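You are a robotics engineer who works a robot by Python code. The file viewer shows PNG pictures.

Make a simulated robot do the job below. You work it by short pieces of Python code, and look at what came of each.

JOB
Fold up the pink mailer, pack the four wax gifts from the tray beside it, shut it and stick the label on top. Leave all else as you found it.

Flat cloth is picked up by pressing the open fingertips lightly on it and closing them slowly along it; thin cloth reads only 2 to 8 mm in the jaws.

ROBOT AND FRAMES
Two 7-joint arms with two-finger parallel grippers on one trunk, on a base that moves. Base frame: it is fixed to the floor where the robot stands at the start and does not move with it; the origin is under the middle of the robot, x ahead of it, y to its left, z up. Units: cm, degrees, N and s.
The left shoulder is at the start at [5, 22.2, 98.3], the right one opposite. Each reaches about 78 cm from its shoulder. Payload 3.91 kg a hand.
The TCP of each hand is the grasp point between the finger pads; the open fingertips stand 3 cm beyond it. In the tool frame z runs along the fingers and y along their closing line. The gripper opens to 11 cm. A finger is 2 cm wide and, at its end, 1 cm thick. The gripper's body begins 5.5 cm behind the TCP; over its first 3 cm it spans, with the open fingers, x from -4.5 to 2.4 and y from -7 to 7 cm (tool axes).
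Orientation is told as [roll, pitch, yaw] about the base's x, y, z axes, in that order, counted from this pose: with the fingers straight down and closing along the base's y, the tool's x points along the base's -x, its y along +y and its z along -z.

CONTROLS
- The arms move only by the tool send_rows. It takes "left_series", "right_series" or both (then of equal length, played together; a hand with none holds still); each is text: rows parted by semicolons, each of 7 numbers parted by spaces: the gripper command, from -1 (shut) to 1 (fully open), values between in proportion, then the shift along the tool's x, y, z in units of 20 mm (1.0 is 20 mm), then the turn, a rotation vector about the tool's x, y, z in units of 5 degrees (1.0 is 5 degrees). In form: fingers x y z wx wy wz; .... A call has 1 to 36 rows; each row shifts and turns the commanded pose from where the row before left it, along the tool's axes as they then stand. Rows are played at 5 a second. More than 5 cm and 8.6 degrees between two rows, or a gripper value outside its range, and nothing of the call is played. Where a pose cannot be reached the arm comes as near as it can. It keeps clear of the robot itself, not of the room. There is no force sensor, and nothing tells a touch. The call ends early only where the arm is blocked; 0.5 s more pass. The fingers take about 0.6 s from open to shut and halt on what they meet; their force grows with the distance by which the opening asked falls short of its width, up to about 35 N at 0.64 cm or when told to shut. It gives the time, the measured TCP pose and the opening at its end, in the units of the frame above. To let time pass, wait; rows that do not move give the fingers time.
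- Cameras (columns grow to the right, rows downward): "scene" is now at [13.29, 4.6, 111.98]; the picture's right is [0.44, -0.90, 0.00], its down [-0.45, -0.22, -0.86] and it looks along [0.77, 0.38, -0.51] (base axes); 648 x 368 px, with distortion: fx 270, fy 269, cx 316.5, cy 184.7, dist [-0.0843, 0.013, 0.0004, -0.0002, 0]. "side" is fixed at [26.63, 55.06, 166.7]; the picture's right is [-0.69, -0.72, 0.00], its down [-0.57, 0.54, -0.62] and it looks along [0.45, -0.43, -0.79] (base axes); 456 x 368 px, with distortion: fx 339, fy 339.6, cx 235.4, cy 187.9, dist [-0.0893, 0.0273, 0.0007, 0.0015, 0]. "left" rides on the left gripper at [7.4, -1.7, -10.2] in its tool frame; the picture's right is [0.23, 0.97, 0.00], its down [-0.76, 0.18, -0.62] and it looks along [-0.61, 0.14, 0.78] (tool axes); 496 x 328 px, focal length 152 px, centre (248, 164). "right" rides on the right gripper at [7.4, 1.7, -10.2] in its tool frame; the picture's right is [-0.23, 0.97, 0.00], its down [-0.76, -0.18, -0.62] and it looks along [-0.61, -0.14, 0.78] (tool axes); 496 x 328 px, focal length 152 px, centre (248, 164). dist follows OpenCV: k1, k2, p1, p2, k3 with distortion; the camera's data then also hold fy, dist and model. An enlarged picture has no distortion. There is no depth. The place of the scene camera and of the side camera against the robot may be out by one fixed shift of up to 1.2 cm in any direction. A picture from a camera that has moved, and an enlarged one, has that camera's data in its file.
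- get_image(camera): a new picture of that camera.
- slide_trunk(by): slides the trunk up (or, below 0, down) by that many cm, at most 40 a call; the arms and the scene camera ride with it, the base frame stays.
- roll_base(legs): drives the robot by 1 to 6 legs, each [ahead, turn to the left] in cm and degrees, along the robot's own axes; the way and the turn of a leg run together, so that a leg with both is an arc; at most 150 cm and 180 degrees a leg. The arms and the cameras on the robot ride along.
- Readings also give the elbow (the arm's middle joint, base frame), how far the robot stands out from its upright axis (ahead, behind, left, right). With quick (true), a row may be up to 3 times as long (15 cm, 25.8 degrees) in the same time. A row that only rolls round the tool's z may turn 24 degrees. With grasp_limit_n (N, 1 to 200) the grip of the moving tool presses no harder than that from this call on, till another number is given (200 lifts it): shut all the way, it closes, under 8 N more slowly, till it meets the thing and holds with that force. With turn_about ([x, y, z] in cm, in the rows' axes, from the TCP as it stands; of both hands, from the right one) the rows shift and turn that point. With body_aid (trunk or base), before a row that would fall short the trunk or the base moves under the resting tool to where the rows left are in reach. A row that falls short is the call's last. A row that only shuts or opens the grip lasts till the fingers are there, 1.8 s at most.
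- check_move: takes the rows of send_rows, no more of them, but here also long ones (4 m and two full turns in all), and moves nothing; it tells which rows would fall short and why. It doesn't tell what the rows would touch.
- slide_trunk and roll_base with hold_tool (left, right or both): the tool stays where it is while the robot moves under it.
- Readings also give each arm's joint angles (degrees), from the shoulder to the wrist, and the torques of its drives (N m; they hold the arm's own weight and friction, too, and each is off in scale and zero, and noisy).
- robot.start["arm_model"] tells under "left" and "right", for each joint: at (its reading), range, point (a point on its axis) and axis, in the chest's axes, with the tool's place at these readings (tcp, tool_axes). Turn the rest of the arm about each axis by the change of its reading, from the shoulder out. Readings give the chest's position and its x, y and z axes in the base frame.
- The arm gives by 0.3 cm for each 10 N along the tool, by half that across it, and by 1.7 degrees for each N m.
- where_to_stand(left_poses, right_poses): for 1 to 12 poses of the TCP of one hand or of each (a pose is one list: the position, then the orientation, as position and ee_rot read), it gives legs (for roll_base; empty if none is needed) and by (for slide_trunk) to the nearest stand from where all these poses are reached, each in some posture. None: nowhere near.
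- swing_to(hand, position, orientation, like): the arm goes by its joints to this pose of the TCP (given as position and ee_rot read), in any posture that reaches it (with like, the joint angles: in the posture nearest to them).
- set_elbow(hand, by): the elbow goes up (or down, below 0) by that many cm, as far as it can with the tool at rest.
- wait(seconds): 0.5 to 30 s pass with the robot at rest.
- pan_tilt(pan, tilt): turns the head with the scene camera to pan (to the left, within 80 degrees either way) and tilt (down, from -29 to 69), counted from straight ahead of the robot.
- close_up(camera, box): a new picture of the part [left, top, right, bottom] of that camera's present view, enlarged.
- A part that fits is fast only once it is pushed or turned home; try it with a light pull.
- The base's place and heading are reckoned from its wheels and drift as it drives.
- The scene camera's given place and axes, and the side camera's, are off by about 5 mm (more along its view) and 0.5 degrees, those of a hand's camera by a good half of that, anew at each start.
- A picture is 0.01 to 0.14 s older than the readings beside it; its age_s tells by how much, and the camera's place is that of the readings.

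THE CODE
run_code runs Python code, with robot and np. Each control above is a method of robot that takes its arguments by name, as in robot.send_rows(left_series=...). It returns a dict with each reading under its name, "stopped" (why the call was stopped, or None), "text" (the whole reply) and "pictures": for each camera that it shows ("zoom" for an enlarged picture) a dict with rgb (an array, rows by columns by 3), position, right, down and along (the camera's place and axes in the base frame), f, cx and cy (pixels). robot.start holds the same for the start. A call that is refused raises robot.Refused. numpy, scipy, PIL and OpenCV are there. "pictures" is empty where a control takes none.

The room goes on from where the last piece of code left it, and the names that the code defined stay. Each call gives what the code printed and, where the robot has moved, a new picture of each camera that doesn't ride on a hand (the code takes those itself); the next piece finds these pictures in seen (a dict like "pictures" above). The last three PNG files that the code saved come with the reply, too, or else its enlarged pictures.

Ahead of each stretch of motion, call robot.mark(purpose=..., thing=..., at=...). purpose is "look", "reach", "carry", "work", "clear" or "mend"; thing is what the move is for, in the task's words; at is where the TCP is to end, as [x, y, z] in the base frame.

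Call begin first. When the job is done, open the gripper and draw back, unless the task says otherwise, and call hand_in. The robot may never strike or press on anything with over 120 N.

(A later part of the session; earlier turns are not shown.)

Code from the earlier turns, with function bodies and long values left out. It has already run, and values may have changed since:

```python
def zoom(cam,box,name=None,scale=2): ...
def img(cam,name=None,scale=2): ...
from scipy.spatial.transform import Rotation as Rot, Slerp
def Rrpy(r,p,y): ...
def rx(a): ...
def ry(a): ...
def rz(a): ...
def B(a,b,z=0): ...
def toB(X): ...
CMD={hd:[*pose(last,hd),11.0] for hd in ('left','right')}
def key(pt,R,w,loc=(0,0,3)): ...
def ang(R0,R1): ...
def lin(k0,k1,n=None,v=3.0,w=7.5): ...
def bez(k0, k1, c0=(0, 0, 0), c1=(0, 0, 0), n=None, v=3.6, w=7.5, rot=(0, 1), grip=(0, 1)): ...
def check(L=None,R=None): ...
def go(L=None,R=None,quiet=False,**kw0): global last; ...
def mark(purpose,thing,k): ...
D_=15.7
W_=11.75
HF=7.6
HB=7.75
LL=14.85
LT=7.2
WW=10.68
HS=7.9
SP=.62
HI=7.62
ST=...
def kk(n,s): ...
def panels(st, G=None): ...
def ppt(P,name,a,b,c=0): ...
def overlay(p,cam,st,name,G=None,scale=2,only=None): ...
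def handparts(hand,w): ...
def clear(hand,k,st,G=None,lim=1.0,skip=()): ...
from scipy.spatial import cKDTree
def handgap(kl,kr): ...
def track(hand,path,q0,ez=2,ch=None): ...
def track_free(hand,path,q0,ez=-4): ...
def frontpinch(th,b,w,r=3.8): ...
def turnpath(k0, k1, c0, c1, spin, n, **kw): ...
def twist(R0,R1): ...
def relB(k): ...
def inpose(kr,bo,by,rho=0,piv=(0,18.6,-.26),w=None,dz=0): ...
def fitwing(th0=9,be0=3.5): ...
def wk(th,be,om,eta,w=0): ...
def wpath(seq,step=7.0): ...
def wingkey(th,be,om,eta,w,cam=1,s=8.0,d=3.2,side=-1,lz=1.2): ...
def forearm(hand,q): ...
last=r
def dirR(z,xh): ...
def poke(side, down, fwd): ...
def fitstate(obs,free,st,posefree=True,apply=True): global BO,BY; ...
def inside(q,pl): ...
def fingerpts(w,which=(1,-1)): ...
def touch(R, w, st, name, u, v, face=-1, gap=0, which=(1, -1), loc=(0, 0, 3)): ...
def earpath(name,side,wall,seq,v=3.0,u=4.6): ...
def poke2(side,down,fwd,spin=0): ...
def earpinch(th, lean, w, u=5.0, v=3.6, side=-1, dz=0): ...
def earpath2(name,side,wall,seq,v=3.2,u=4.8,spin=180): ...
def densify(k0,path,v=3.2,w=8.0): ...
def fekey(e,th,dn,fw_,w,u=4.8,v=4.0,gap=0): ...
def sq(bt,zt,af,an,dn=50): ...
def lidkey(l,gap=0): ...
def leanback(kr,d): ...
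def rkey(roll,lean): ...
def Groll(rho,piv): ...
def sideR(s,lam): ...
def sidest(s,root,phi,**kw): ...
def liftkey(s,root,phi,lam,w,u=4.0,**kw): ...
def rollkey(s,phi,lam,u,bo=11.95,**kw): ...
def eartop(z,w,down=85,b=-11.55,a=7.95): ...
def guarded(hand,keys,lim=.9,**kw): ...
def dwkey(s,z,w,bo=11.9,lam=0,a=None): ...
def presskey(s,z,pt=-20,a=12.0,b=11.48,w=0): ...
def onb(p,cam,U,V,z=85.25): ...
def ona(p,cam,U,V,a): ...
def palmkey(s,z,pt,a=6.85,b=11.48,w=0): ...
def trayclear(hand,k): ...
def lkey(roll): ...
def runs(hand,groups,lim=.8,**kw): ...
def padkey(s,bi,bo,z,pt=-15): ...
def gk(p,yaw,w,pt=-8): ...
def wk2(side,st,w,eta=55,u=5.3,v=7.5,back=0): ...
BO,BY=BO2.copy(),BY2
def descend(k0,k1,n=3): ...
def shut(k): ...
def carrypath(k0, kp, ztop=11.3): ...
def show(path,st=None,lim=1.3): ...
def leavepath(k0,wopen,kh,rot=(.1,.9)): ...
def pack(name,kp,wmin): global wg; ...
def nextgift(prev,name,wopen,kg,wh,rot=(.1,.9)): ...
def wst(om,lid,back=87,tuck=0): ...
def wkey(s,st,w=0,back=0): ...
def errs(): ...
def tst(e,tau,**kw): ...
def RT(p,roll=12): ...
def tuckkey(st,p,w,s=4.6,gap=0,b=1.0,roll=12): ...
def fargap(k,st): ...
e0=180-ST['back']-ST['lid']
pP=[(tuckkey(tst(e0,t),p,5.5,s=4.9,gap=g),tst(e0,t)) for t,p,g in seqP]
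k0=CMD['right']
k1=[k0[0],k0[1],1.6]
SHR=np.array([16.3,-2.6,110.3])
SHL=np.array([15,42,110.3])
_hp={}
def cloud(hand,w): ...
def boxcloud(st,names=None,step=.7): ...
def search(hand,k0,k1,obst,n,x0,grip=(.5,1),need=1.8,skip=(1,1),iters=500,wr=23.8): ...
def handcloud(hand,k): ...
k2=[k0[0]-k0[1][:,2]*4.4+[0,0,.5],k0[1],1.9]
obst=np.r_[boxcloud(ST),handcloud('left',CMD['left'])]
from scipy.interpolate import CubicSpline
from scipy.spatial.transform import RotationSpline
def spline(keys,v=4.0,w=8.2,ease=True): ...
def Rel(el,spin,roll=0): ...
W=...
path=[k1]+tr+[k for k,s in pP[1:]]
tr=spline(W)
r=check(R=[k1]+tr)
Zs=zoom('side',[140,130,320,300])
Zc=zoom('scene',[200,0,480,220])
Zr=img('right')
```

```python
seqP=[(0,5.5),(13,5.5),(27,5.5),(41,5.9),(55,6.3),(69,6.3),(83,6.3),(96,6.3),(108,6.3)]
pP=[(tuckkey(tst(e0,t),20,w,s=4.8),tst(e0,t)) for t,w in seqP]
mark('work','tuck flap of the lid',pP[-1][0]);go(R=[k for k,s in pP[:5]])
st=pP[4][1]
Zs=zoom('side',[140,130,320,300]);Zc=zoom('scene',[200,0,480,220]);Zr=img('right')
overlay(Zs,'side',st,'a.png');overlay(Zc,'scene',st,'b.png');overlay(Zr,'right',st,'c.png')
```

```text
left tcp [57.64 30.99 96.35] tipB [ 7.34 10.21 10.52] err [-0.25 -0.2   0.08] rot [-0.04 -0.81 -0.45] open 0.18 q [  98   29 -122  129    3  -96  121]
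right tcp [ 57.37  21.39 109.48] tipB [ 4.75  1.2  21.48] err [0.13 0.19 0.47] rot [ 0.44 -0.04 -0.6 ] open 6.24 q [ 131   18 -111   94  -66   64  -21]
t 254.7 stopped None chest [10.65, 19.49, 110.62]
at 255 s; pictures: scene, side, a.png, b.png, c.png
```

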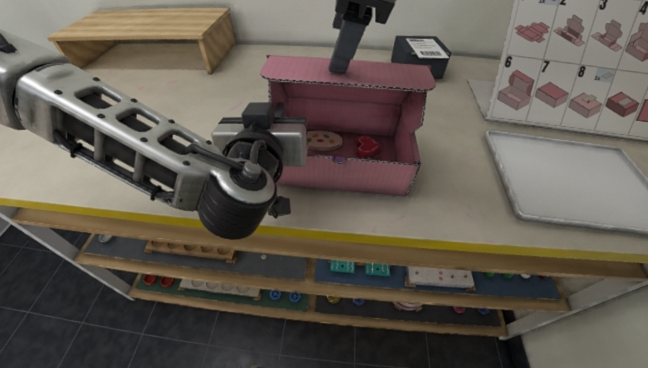

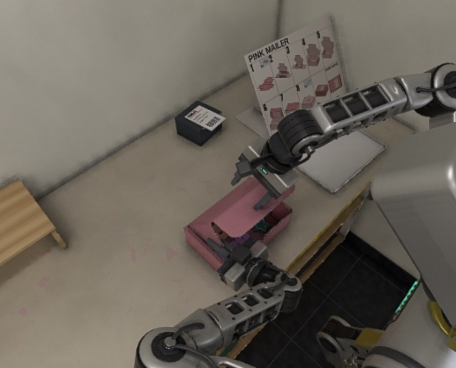

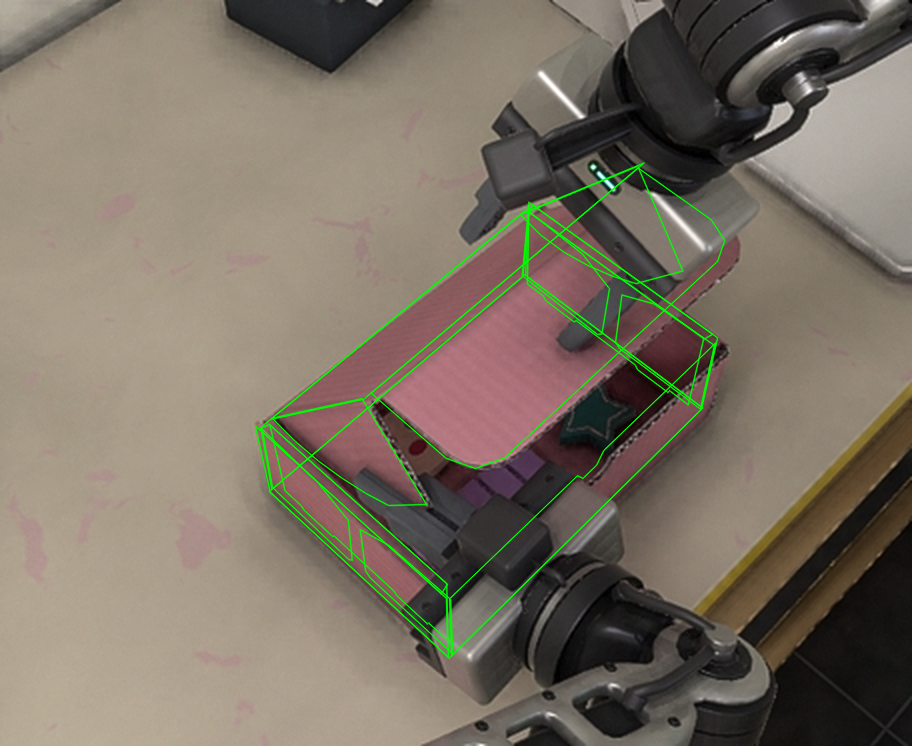

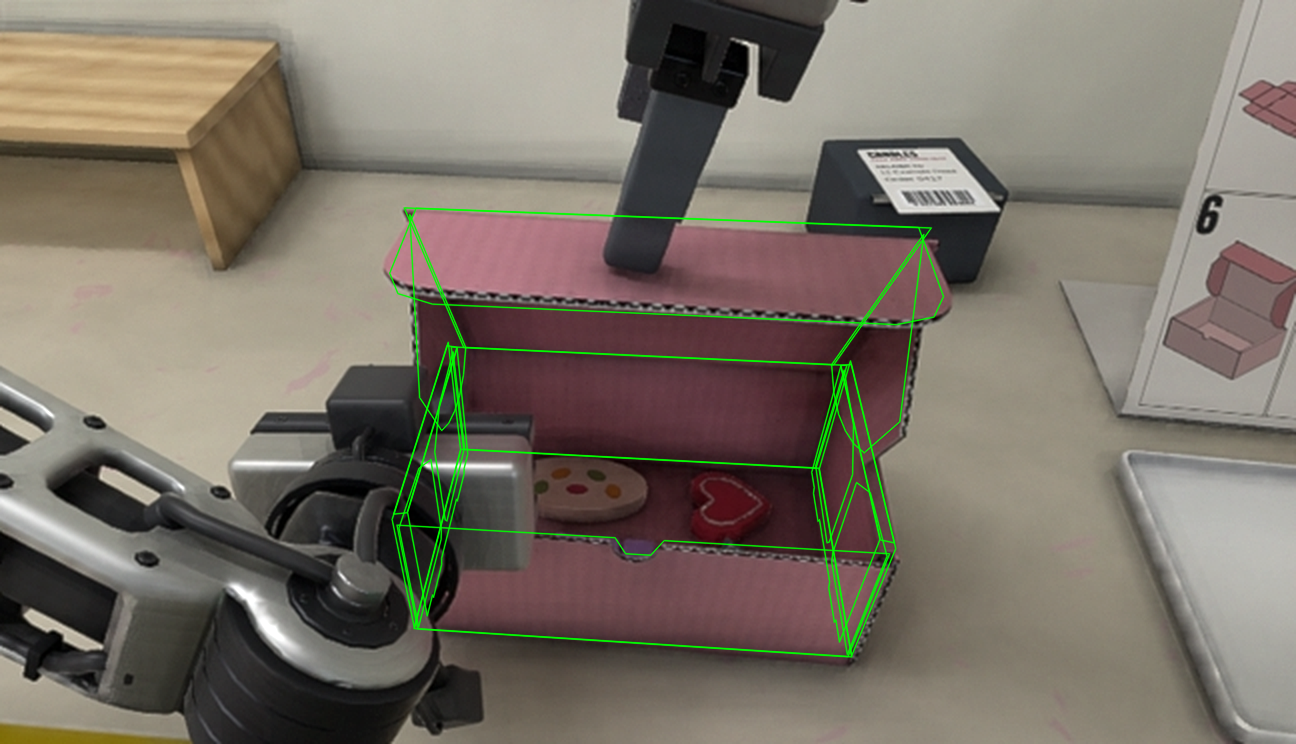

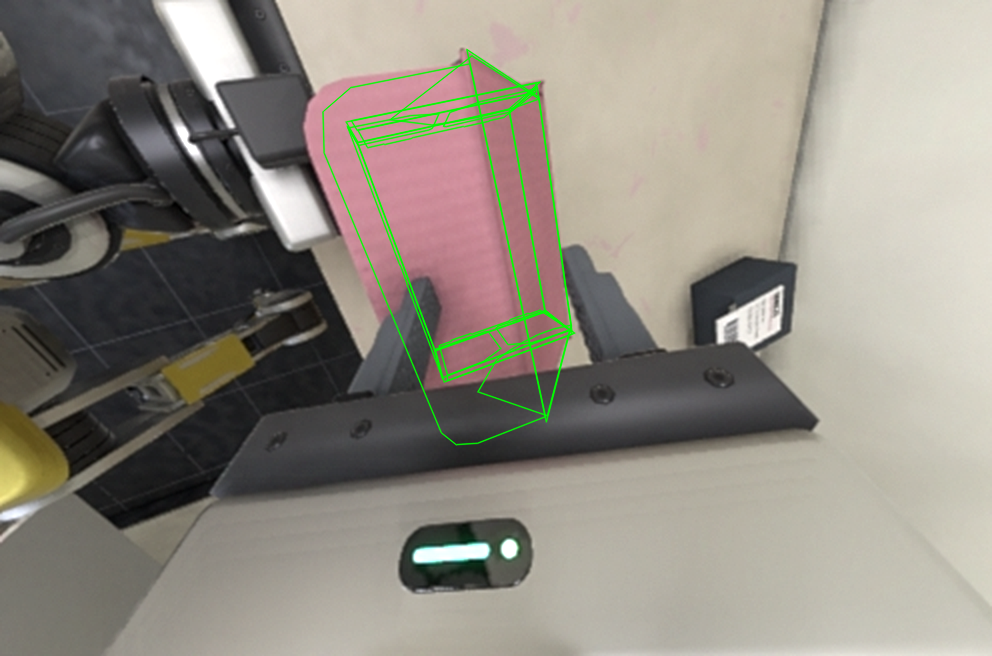

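```python
go(R=[k for k,s in pP[5:7]])
if errs()<.9 and last['left_opening']<.45: go(R=[k for k,s in pP[7:8]]+[tuckkey(tst(e0,104),20,6.3,s=4.8)])
st=tst(e0,98)
Zs=zoom('side',[140,130,320,300]);Zc=zoom('scene',[200,0,480,220]);Zr=img('right')
overlay(Zs,'side',st,'a.png');overlay(Zc,'scene',st,'b.png');overlay(Zr,'right',st,'c.png')
```

```text
left tcp [57.68 31.04 96.35] tipB [ 7.38 10.26 10.49] err [-0.2  -0.15  0.08] rot [-0.16 -0.32 -0.35] open 0.2 q [  98   29 -122  129    3  -96  120]
right tcp [ 57.76  21.23 107.  ] tipB [ 5.13  1.03 19.  ] err [0.02 0.02 0.53] rot [ 0.43  0.06 -0.28] open 6.26 q [ 129   18 -112   95  -68   61  -20]
t 255.6 stopped None chest [10.62, 19.49, 110.62]
left tcp [57.7  31.27 96.35] tipB [ 7.4  10.51 10.47] err [-0.18  0.07  0.08] rot [-0.01  0.12  0.03] open 0.21 q [  98   29 -122  129    4  -96  120]
right tcp [ 58.81  21.35 105.31] tipB [ 6.17  1.08 17.3 ] err [0.02 0.09 0.27] rot [-0.1   0.3  -0.32] open 6.28 q [ 126   16 -113   94  -70   60  -21]
t 256.5 stopped None chest [10.63, 19.49, 110.62]
at 256 s; pictures: scene, side, a.png, b.png, c.png
```

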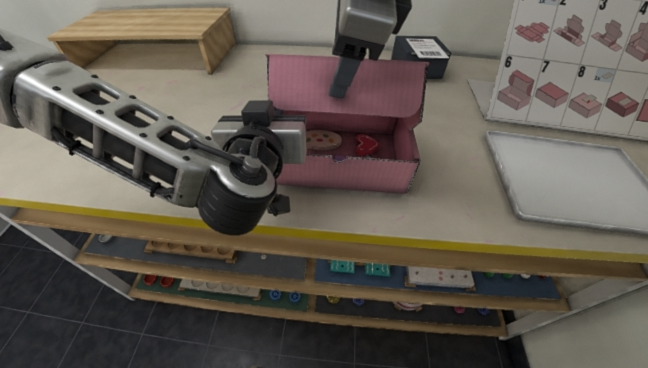

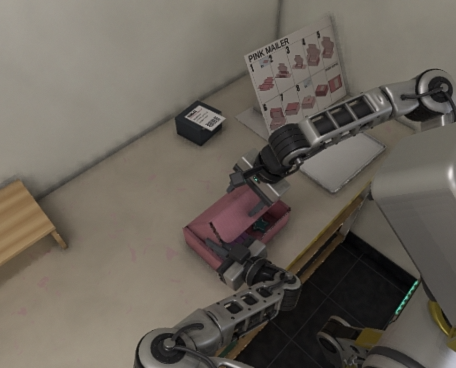

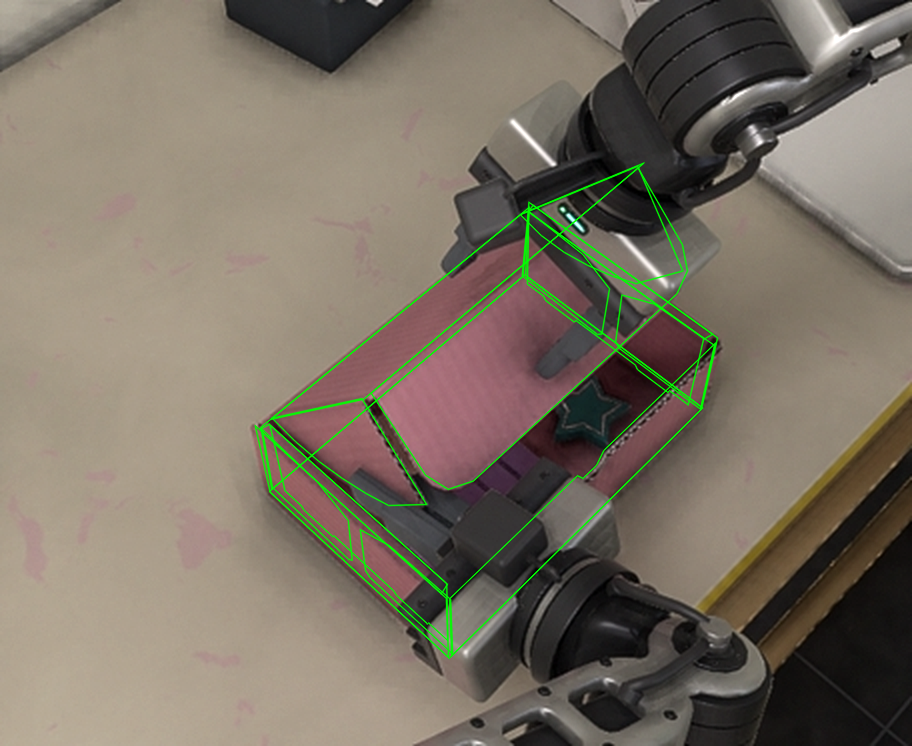

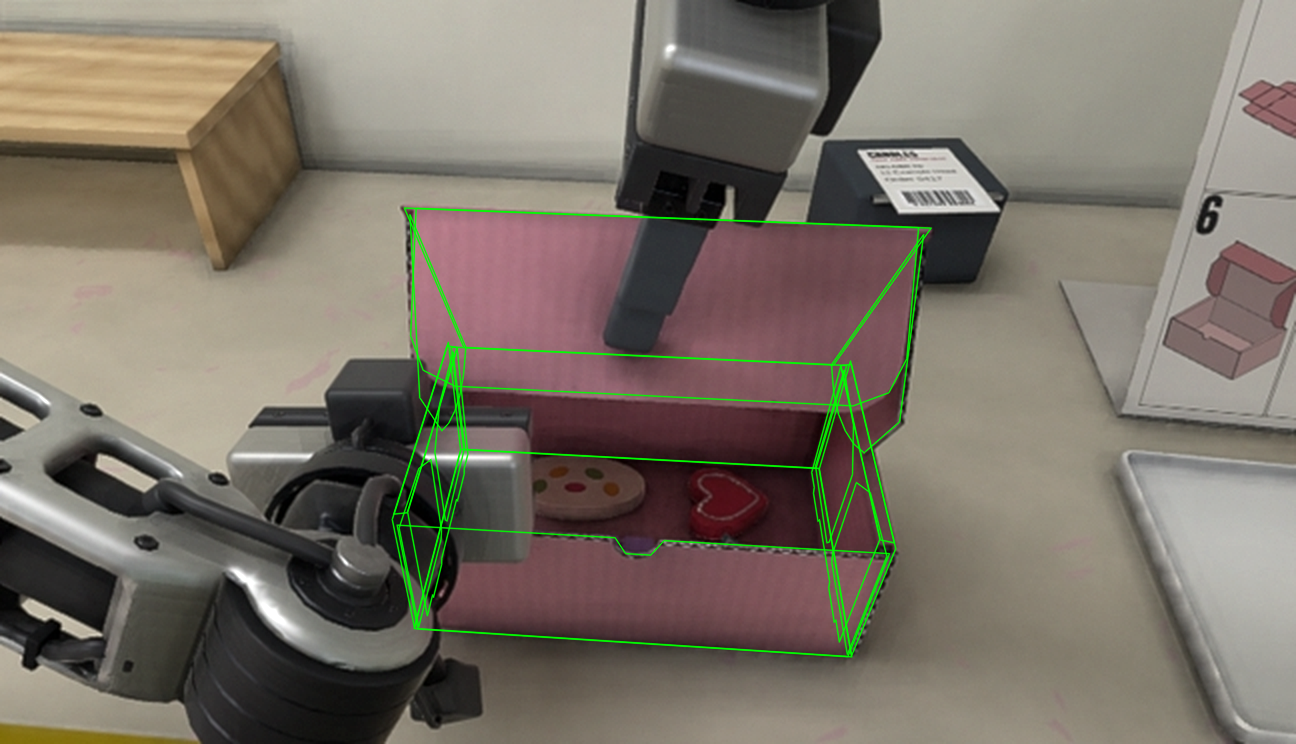

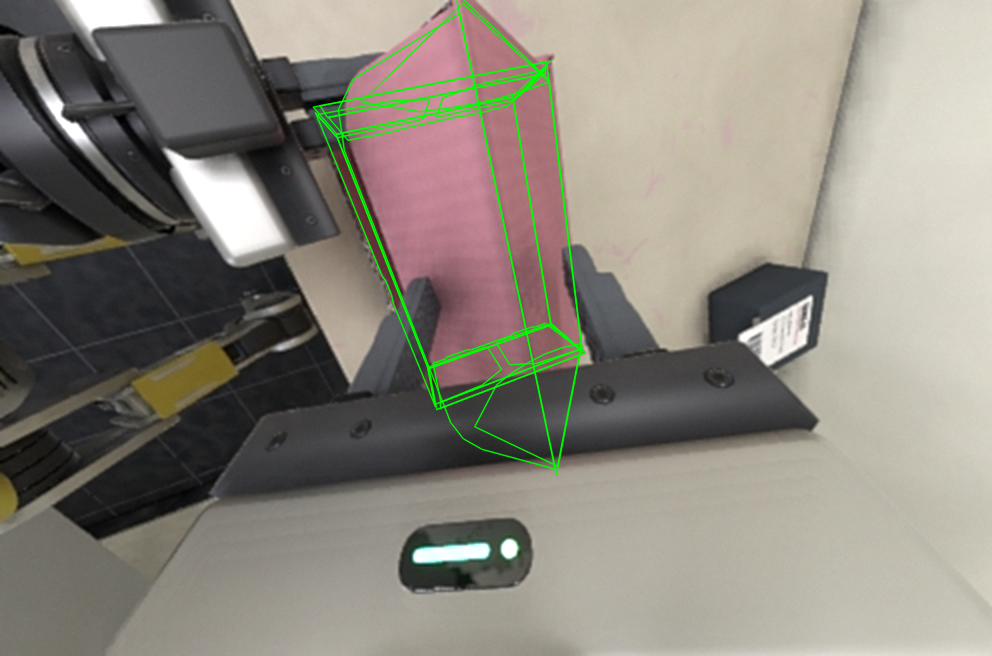

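```python
kEase=tuckkey(tst(e0,84),20,6.3,s=4.8);stE=tst(e0,80);stE['wing1']=88
def Lel(el,spin,roll=0): return rz(BY)@ry(-(90-el))@rx(-roll)@Rrpy(0,0,0)@rz(spin)
def spinekey(z,w=9.0,b=12.25,a=7.9): return key(B(a,b,z),poke2(1,70,0,180),w)
print(ang(Lel(90,90,20),poke2(1,70,0,180)),ang(Lel(12,0),CMD['left'][1]))
k0=CMD['left'];k1=[k0[0],k0[1],1.7]
W=[k1,key(B(5.2,10.6,10.9),Lel(15,0),1.9),key(B(2.3,11.2,11.6),Lel(21,0,3),1.9),key(B(2.2,15,12),Lel(35,12,10),1.9),key(B(5,17.5,12),Lel(58,45,17),4),key(B(7.5,15,11),Lel(82,80,20),8),spinekey(9.0)]
tl=spline(W)
for k in tl: print(toB(k[0]+k[1]@[0,0,3]).round(1),clear('left',k,stE,lim=1.2),handgap(k,kEase),round(np.linalg.norm(k[0]-k[1][:,2]*19-SHL),1))
print(clear('left',spinekey(7.8),stE,lim=1.2))
r=check(L=[k0,k0,k1]+tl+[spinekey(7.5),spinekey(6.6)],R=[tuckkey(tst(e0,94),20,6.3,s=4.8),kEase])
```

```text
5.673209096097899e-15 2.7551102388800914
[ 3.9 10.8 11.2] ['f+/wing1 0.7', 'f-/wing1 0.9'] 5.6 24.8
[ 1.5 11.8 11.8] ['f-/wing1 1.0'] 7.5 21.8
[ 1.3 13.4 12. ] [] 8.8 21.3
[ 2.2 15.  12. ] [] 9.8 22.6
[ 3.  16.2 11.9] [] 10.7 24.4
[ 3.7 16.9 11.9] [] 11.5 26.4
[ 4.2 17.3 11.9] [] 11.2 28.4
[ 4.7 17.5 11.9] [] 10.7 30.6
[ 5.2 17.5 12.1] [] 10.3 32.9
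[ 5.8 17.5 12.2] [] 10.0 35.3
[ 6.4 17.2 12.3] [] 9.7 37.7
[ 7.  16.5 12. ] [] 9.5 40.1
[ 7.4 15.3 11.2] [] 9.1 42.5
[ 7.8 13.4  9.8] [] 8.1 44.8
[ 7.9 12.2  9. ] ['f+/lid 0.7', 'f+/wing1 0.5', 'f-/wing1 1.0', 'body/lid 1.2'] 7.7 46.0
['f+/lid 1.0', 'f+/be1 0.9', 'f+/wing1 0.4', 'f+/root1 0.2', 'f+/sa1 0.1', 'f+/sb1 0.4', 'f-/fe1 0.8', 'f-/root1 0.2', 'f-/sa1 0.1', 'f-/sb1 0.4', 'body/lid 0.8', 'body/wing1 0.8']
check: left hand would fall short: row 5, 6 (row 5: joint 4 at its end (1 is at the shoulder); short by 0.3 cm and 1.0 degrees; another posture of the arm reaches the last pose; with body_aid the robot looks for a place from which the rows are in reach)
at 256 s; pictures: scene, side
```

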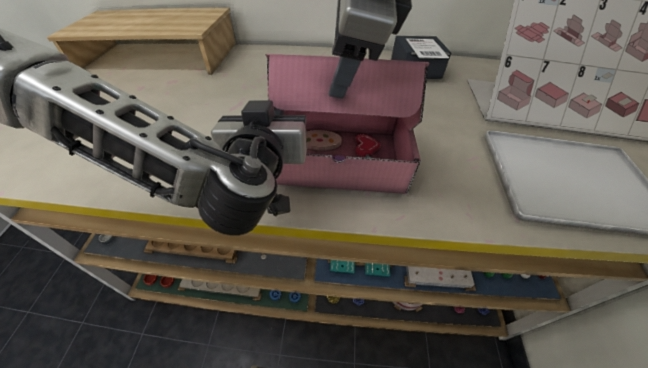

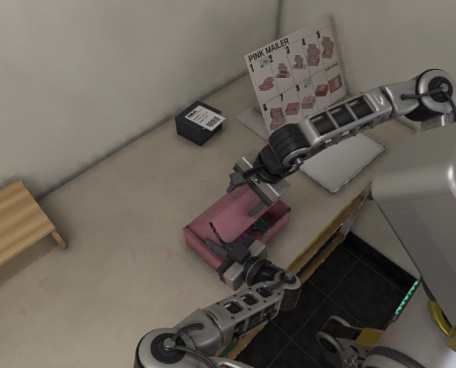

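```python
print(HF,HB,LL,LT,D_,W_,WW,HS,SP,HI)
for hd in CMD: print(hd,toB(CMD[hd][0]+CMD[hd][1]@[0,0,3]).round(2),(rz(-BY)@CMD[hd][1]).round(2),CMD[hd][2])
p1=zoom('scene',[200,0,480,220],'a.png');p2=zoom('side',[140,130,320,300],'b.png');p3=img('right','c.png')
```

```text
7.6 7.75 14.85 7.2 15.7 11.75 10.68 7.9 0.62 7.62
left [ 7.58 10.44 10.39] [[-0.21 -0.04  0.98]
 [-0.04  1.    0.03]
 [-0.98 -0.03 -0.21]] 0.0
right [ 6.17  1.   17.04] [[-0.07  0.94  0.33]
 [ 0.98  0.    0.21]
 [ 0.2   0.34 -0.92]] 6.3
at 256 s; pictures: a.png, b.png, c.png
```

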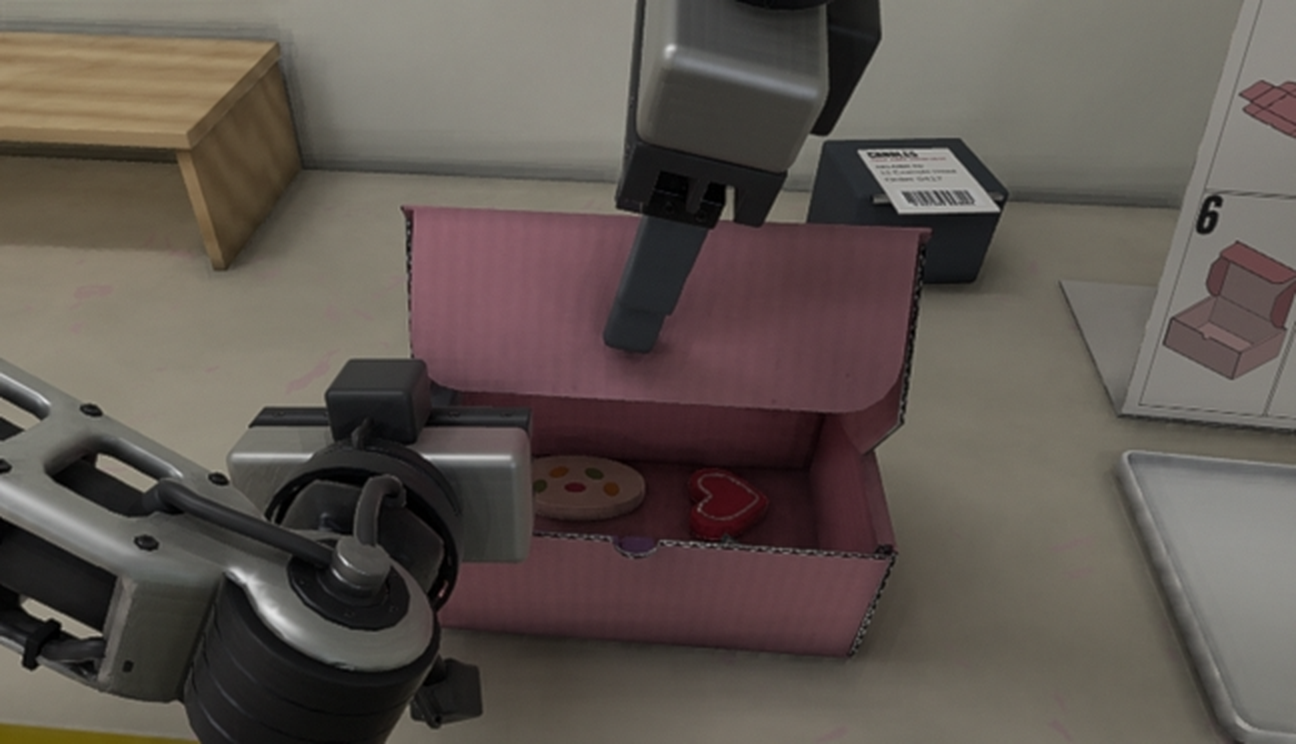

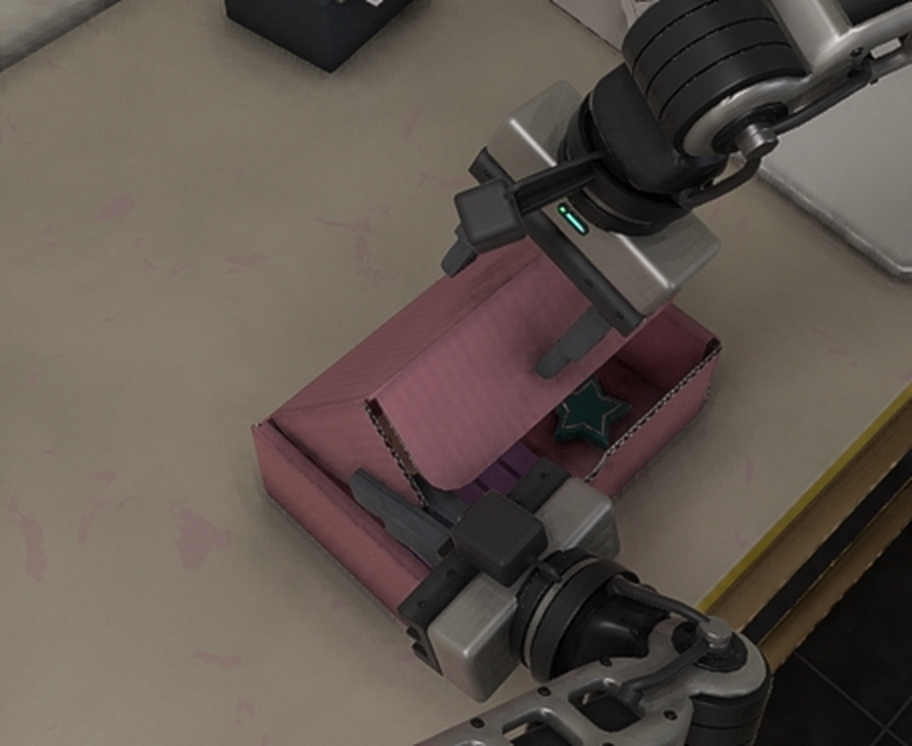

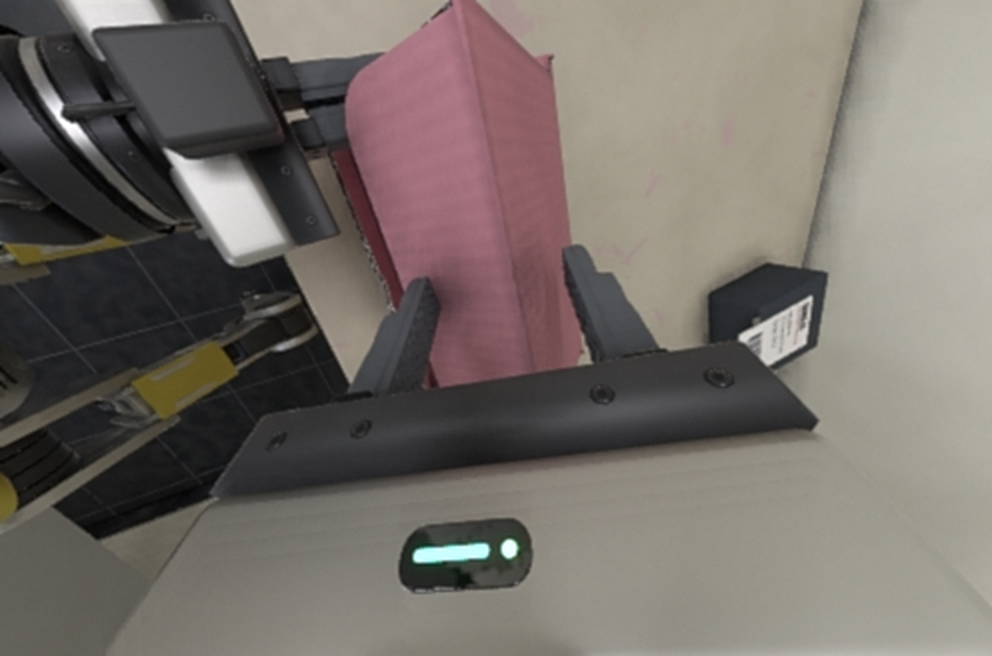

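```python
def show(k): 
    R=rz(-BY)@k[1]
    return (toB(k[0]+k[1]@[0,0,3]).round(2).tolist(),'z',R[:,2].round(2).tolist(),'x',R[:,0].round(2).tolist(),round(k[2],2))
for k in W: print(show(k))
print(len(tl))
for k in tl: print(show(k))
print(show(kEase),show(k1))
import textwrap
```

```text
([7.58, 10.44, 10.39], 'z', [0.98, 0.03, -0.21], 'x', [-0.21, -0.04, -0.98], 1.7)
([5.2, 10.6, 10.9], 'z', [0.97, 0.0, -0.26], 'x', [-0.26, -0.0, -0.97], 1.9)
([2.3, 11.2, 11.6], 'z', [0.93, -0.05, -0.36], 'x', [-0.36, 0.0, -0.93], 1.9)
([2.2, 15.0, 12.0], 'z', [0.81, -0.17, -0.56], 'x', [-0.53, 0.2, -0.82], 1.9)
([5.0, 17.5, 12.0], 'z', [0.51, -0.29, -0.81], 'x', [-0.49, 0.68, -0.55], 4.0)
([7.5, 15.0, 11.0], 'z', [0.13, -0.34, -0.93], 'x', [-0.13, 0.93, -0.36], 8.0)
([7.9, 12.25, 9.0], 'z', [-0.0, -0.34, -0.94], 'x', [-0.0, 0.94, -0.34], 9.0)
15
([3.88, 10.78, 11.2], 'z', [0.95, -0.02, -0.3], 'x', [-0.3, 0.0, -0.95], 1.9)
([1.46, 11.79, 11.85], 'z', [0.91, -0.08, -0.41], 'x', [-0.41, 0.01, -0.91], 1.9)
([1.33, 13.43, 12.04], 'z', [0.86, -0.14, -0.5], 'x', [-0.49, 0.1, -0.87], 1.9)
([2.2, 15.0, 12.0], 'z', [0.81, -0.17, -0.56], 'x', [-0.53, 0.2, -0.82], 1.9)
([3.03, 16.16, 11.93], 'z', [0.75, -0.21, -0.63], 'x', [-0.56, 0.32, -0.77], 2.33)
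([3.67, 16.9, 11.87], 'z', [0.69, -0.23, -0.69], 'x', [-0.56, 0.42, -0.71], 2.79)
([4.2, 17.3, 11.87], 'z', [0.62, -0.26, -0.74], 'x', [-0.55, 0.53, -0.65], 3.25)
([4.69, 17.46, 11.92], 'z', [0.55, -0.28, -0.79], 'x', [-0.52, 0.62, -0.59], 3.71)
([5.21, 17.52, 12.07], 'z', [0.48, -0.3, -0.83], 'x', [-0.47, 0.71, -0.53], 4.34)
([5.8, 17.48, 12.23], 'z', [0.4, -0.31, -0.86], 'x', [-0.4, 0.78, -0.47], 5.23)
([6.41, 17.21, 12.25], 'z', [0.32, -0.33, -0.89], 'x', [-0.32, 0.85, -0.43], 6.1)
([6.97, 16.52, 11.96], 'z', [0.24, -0.33, -0.91], 'x', [-0.23, 0.89, -0.39], 6.98)
([7.44, 15.27, 11.19], 'z', [0.15, -0.34, -0.93], 'x', [-0.14, 0.92, -0.36], 7.85)
([7.77, 13.35, 9.82], 'z', [0.05, -0.34, -0.94], 'x', [-0.05, 0.94, -0.35], 8.63)
([7.9, 12.25, 9.0], 'z', [-0.0, -0.34, -0.94], 'x', [-0.0, 0.94, -0.34], 9.0)
([5.14, 1.0, 18.39], 'z', [0.33, 0.21, -0.92], 'x', [-0.07, 0.98, 0.2], 6.3) ([7.58, 10.44, 10.39], 'z', [0.98, 0.03, -0.21], 'x', [-0.21, -0.04, -0.98], 1.7)
at 256 s; pictures: none, as the robot has not moved
```

```python
def Lk(p,el,spin,roll,w): return key(B(*p),Lel(el,spin,roll),w)
def kk_(k,p,dp=0,w=None):
    # same orientation pitched down further by dp, new tip
    return key(B(*p),rz(BY)@ry(dp)@rz(-BY)@k[1],k[2] if w is None else w)
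W2=[k1,kk_(W[1],(5.4,10.6,10.6),3),kk_(W[2],(3.3,11.3,10.8),6),kk_(W[3],(3.4,14.6,11.2),5),kk_(W[4],(5.2,16.8,11.5),2),W[5],W[6]]
tl2=spline(W2)
stE=tst(e0,84)
for k in tl2: print(show(k)[0],clear('left',k,stE,lim=.9),handgap(k,kEase))
r=check(L=[k1]+tl2+[spinekey(7.5),spinekey(6.6)])
```

```text
[5.01, 10.65, 10.63] ['f-/wing1 0.5'] 4.4
[3.33, 11.27, 10.79] ['f-/wing1 -0.1'] 5.7
[2.9, 12.63, 10.99] ['f-/wing1 0.3'] 6.9
[3.23, 14.12, 11.16] [] 8.2
[3.68, 15.29, 11.25] [] 9.4
[4.08, 16.05, 11.28] [] 10.3
[4.45, 16.47, 11.3] [] 10.4
[4.85, 16.68, 11.37] [] 10.0
[5.31, 16.84, 11.56] [] 9.8
[5.85, 16.98, 11.84] [] 9.6
[6.42, 16.91, 12.02] [] 9.5
[6.97, 16.42, 11.88] [] 9.4
[7.43, 15.3, 11.2] [] 9.1
[7.76, 13.38, 9.84] [] 8.1
[7.9, 12.25, 9.0] ['f+/lid 0.7', 'f+/wing1 0.5'] 7.7
check: every row is in reach
at 256 s; pictures: scene, side
```

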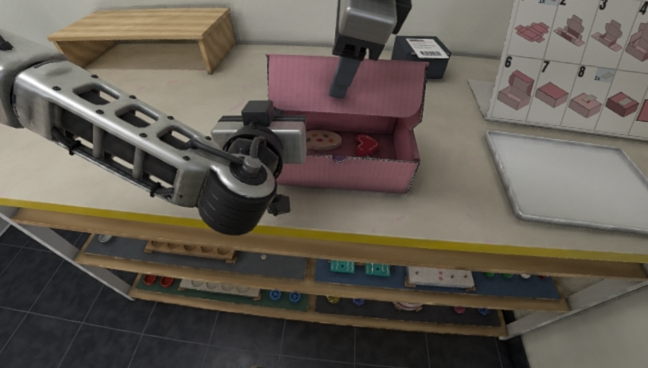

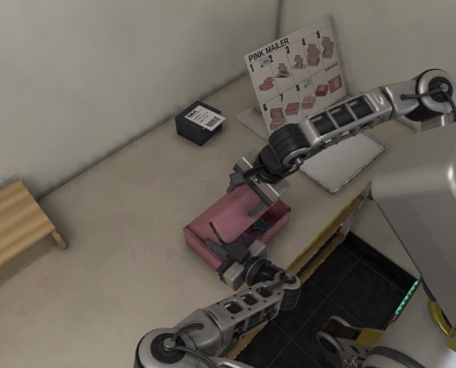

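```python
W2=[k1,kk_(W[1],(5.2,10.55,10.5),3),kk_(W[2],(2.8,10.95,10.5),7),kk_(W[3],(3.1,14.4,11.0),6),kk_(W[4],(5.2,16.6,11.4),2),W[5],W[6]]
tl2=spline(W2)
for k in tl2[:6]: print(show(k)[0],clear('left',k,stE,lim=.9),handgap(k,kEase))
r=check(L=[k1]+tl2+[spinekey(7.5),spinekey(6.6)])
print('fargap now',fargap(CMD['right'],tst(e0,98)),'ease',fargap(kEase,stE))
from scipy.optimize import brentq
def strad(e,tau,p,s=4.6,back=None,gap=0.,b=1.0,roll=12,**kw):
    if back is not None: kw['back']=back
    st=tst(e,tau,**kw)
    f=lambda w: fargap(tuckkey(st,p,w,s=s,b=b,roll=roll),st)-gap
    ws=np.arange(9,1,-.05);v=[f(w) for w in ws];i=next(i for i,x in enumerate(v) if x<=0)
    return tuckkey(st,p,ws[i],s=s,b=b,roll=roll),st
for e,tau,p in [(53,84,20),(53,90,20),(42,95,25),(30,102,32),(20,102,40),(20,102,30),(15,100,45),(10,97,45)]:
    k,st=strad(e,tau,p);P=panels(st)
    tipn=toB(k[0]+k[1]@[0,-k[2]/2,3]);tipf=toB(k[0]+k[1]@[0,k[2]/2,3]);o_,u,v,n,_=P['lid']
    print(e,tau,p,'w',round(k[2],2),'near',tipn.round(2),'far',tipf.round(2),'far from crease',round(LL-(tipf-o_)@u,2),'tucktip',ppt(P,'tuck',LT,0).round(2),'crease',ppt(P,'tuck',0,0).round(2),clear('right',k,st,lim=.5))
```

```text
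[4.76, 10.56, 10.51] ['f-/wing1 0.6'] 4.6
[2.95, 10.84, 10.49] ['f-/wing1 0.5'] 5.7
[2.46, 12.09, 10.65] ['f-/wing1 0.7'] 6.6
[2.84, 13.72, 10.9] [] 8.0
[3.39, 15.05, 11.08] [] 9.3
[3.88, 15.88, 11.16] [] 10.2
check: every row is in reach
fargap now 1.11 ease 1.1
53 84 20 w 4.95 near [ 2.34  1.   17.39] far [ 6.99  1.   19.08] far from crease 0.63 tucktip [ 0.28  0.   15.77] crease [ 6.45  0.   19.47] ['f+/lid 0.0', 'f+/tuck 0.3', 'f-/tuck -0.0']
53 90 20 w 5.0 near [ 2.58  1.   16.97] far [ 7.28  1.   18.68] far from crease 1.13 tucktip [ 0.7   0.   15.14] crease [ 6.45  0.   19.47] ['f+/lid -0.0', 'f+/tuck 0.5', 'f-/tuck 0.0']
42 95 25 w 5.2 near [ 1.33  1.   14.07] far [ 6.05  1.   16.26] far from crease 2.12 tucktip [ 0.02  0.   11.8 ] crease [ 4.35  0.   17.55] ['f+/lid -0.0', 'f-/tuck -0.0']
30 102 32 w 5.4 near [ 0.83  1.   10.75] far [ 5.41  1.   13.61] far from crease 3.21 tucktip [0.3  0.   8.19] crease [ 2.53  0.   15.04] ['f+/lid -0.0', 'f-/tuck -0.0']
20 102 40 w 5.5 near [0.51 1.   8.18] far [ 4.73  1.   11.71] far from crease 3.43 tucktip [0.43 0.   5.56] crease [ 1.43  0.   12.69] ['f+/lid -0.0', 'f-/front 0.2', 'f-/tuck 0.0']
20 102 30 w 6.25 near [0.54 1.   8.17] far [ 5.95  1.   11.3 ] far from crease 4.72 tucktip [0.43 0.   5.56] crease [ 1.43  0.   12.69] ['f+/lid -0.0', 'f-/front 0.3', 'f-/tuck 0.0']
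15 100 45 w 5.55 near [0.36 1.   6.9 ] far [ 4.28  1.   10.82] far from crease 3.29 tucktip [0.42 0.   4.28] crease [ 1.04  0.   11.46] ['f+/lid -0.0', 'f-/front -0.1', 'f-/tuck 0.0']
10 97 45 w 5.9 near [0.24 1.   5.61] far [4.41 1.   9.79] far from crease 3.66 tucktip [0.39 0.   3.  ] crease [ 0.76  0.   10.19] ['f+/lid -0.0', 'f-/front -0.1', 'f-/tuck 0.0']
at 256 s; pictures: scene, side
```

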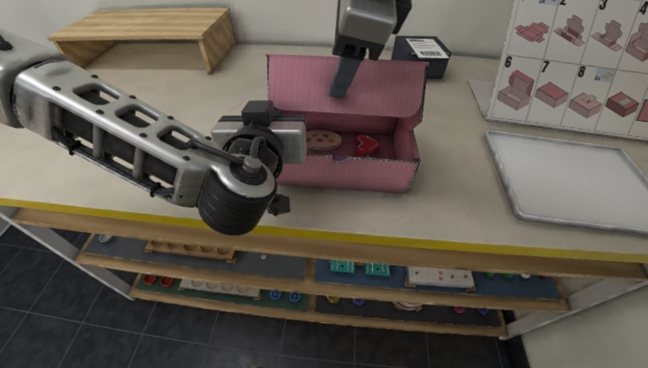

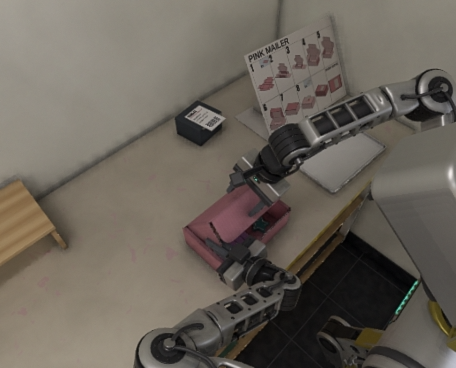

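```python
kA,_=strad(e0,94,20,s=4.8,gap=.5);kE,_=strad(e0,86,20,s=4.8,gap=.1)
print(show(kA),show(kE))
mark('work','tuck flap of the mailer lid',kE)
go(R=[kA,kE],quiet=True)
mark('reach','left wall of the mailer (to steady it)',spinekey(9.0))
go(L=[k1]+tl2)
p1=zoom('scene',[200,0,480,220],'a.png');p2=zoom('side',[140,130,320,300],'b.png');p3=img('right','c.png')
```

```text
([5.33, 1.0, 17.57], 'z', [0.33, 0.21, -0.92], 'x', [-0.07, 0.98, 0.2], 5.75) ([4.73, 1.0, 18.06], 'z', [0.33, 0.21, -0.92], 'x', [-0.07, 0.98, 0.2], 5.25)
left tcp [60.89 34.29 97.18] tipB [ 7.78 12.28  9.12] err [-0.12  0.04  0.11] rot [-0.3  -0.01 -0.02] open 9.01 q [ 110   36 -112   85  122  -68  -49]
right tcp [ 57.65  21.23 106.11] tipB [ 5.01  1.01 18.1 ] err [0.29 0.02 0.04] rot [-0.1   0.3  -0.42] open 5.31 q [ 128   17 -112   96  -69   61  -19]
t 261.1 stopped None chest [10.61, 19.32, 110.67]
at 261 s; pictures: scene, side, a.png, b.png, c.png
```

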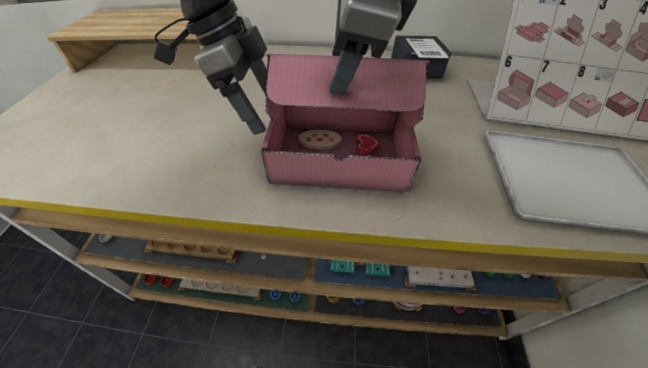

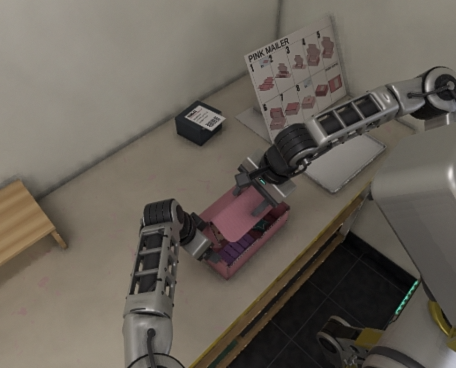

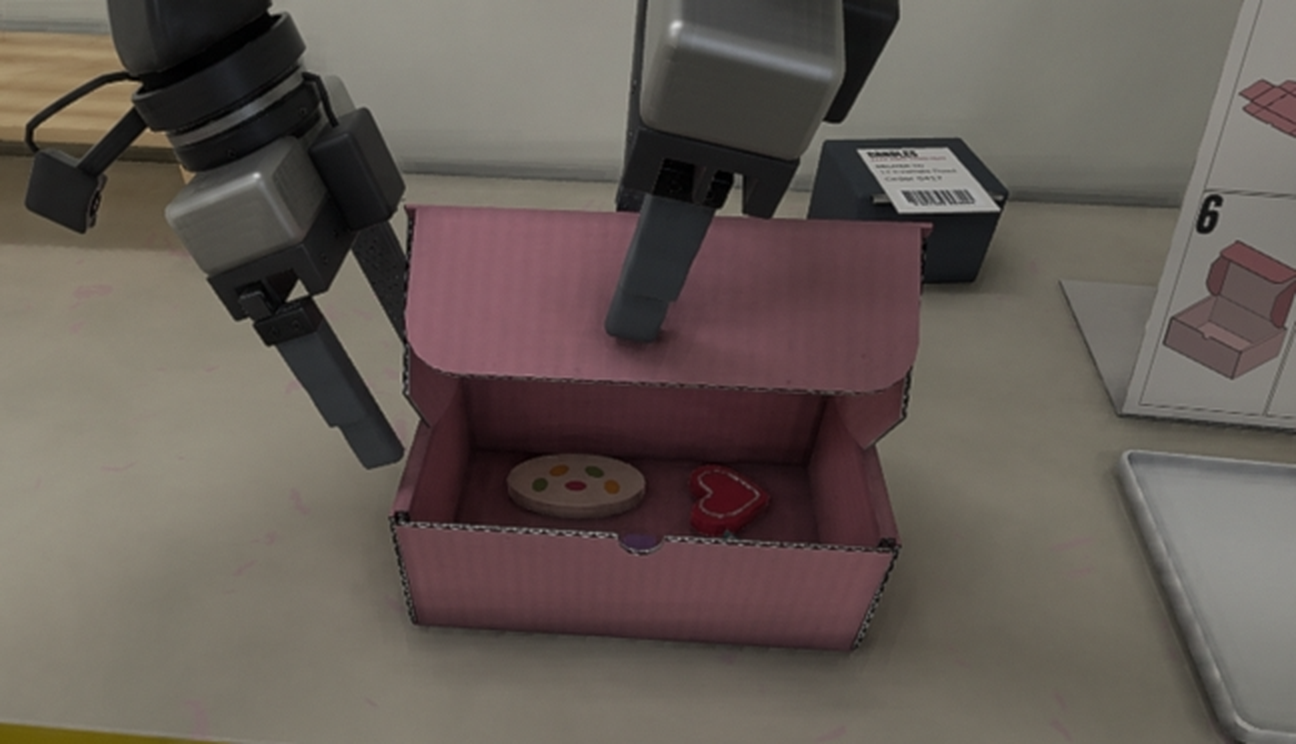

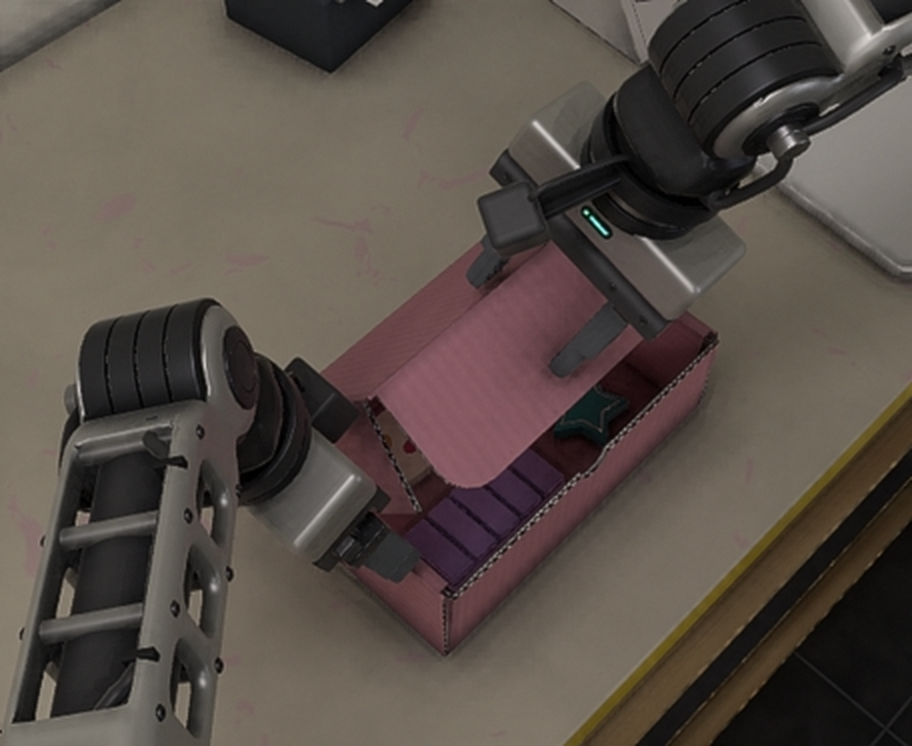

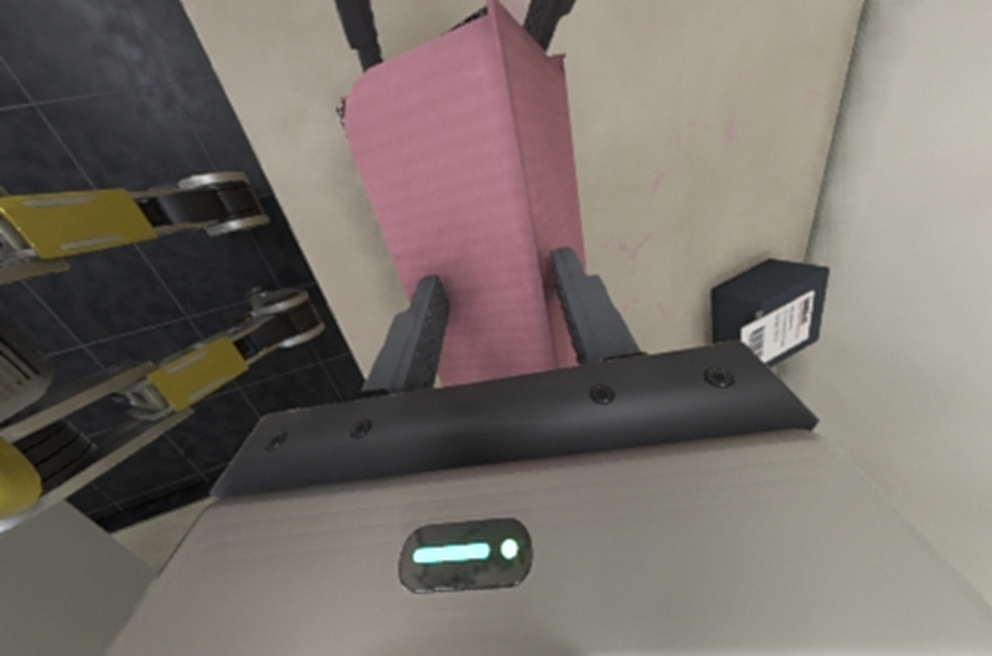

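```python
ST['tuck']=90
obs=[(p1,'scene',('front',0,11.55),(414,622)),(p1,'scene',('front',0,-11.55),(853,648)),(p1,'scene',('front',HF,11.55),(394,520)),(p1,'scene',('front',HF,-11.55),(897,550)),
(p1,'scene',('lid',LL,10.8),(405,207)),(p1,'scene',('lid',LL,-10.8),(931,226)),(p1,'scene',('tuck',LT,8.3),(452,374)),(p1,'scene',('tuck',LT,-8.3),(868,391)),
(p2,'side',('front',0,11.55),(447,654)),(p2,'side',('front',HF,11.55),(448,597)),(p2,'side',('front',HF,-11.55),(716,345)),(p2,'side',('lid',LL,10.8),(367,402)),(p3,'right',('lid',LL,10.8),(491,2)),(p3,'right',('lid',0,10.8),(556,58))]
fitstate(obs,['front','back','lid','tuck'],ST)
print(ST,BO,BY,'e',180-ST['back']-ST['lid'])
overlay(p1,'scene',ST,'a.png');overlay(p2,'side',ST,'b.png')
p4=img('left','c.png')
for hd in CMD: print(show(CMD[hd]))
```

```text
pose [54.09 20.57  2.6 ] {'front': 87.6, 'back': 95.6, 'lid': 31.1, 'tuck': 85.2} res [ 3.3  0.4 -2.3  0.3  2.5  1.9 -3.   0.3  0.2  0.3  0.7  0.2 -1.  -0.5 -0.4  0.5  0.6 -2.1  1.1 -0.3 -0.8 -2.5 -0.9 -1.8 -1.6 -2.6  1.5  9.5]
{'front': 87.6, 'back': 95.6, 'lid': 31.1, 'tuck': 85.2, 'wing1': 93, 'wing_1': 88, 'fe1': 90, 'fe_1': 90, 'be1': 90, 'be_1': 90, 'root1': 90, 'root_1': 90, 'sa1': 90, 'sa_1': 90, 'sb1': 90, 'sb_1': 90} [54.09 20.57 85.25] 2.604259730883867 e 53.300000000000004
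([7.53, 12.33, 9.0], 'z', [-0.0, -0.34, -0.94], 'x', [0.0, 0.94, -0.34], 9.0)
([4.3, 1.09, 18.06], 'z', [0.34, 0.21, -0.92], 'x', [-0.07, 0.98, 0.2], 5.25)
at 261 s; pictures: a.png, b.png, c.png
```

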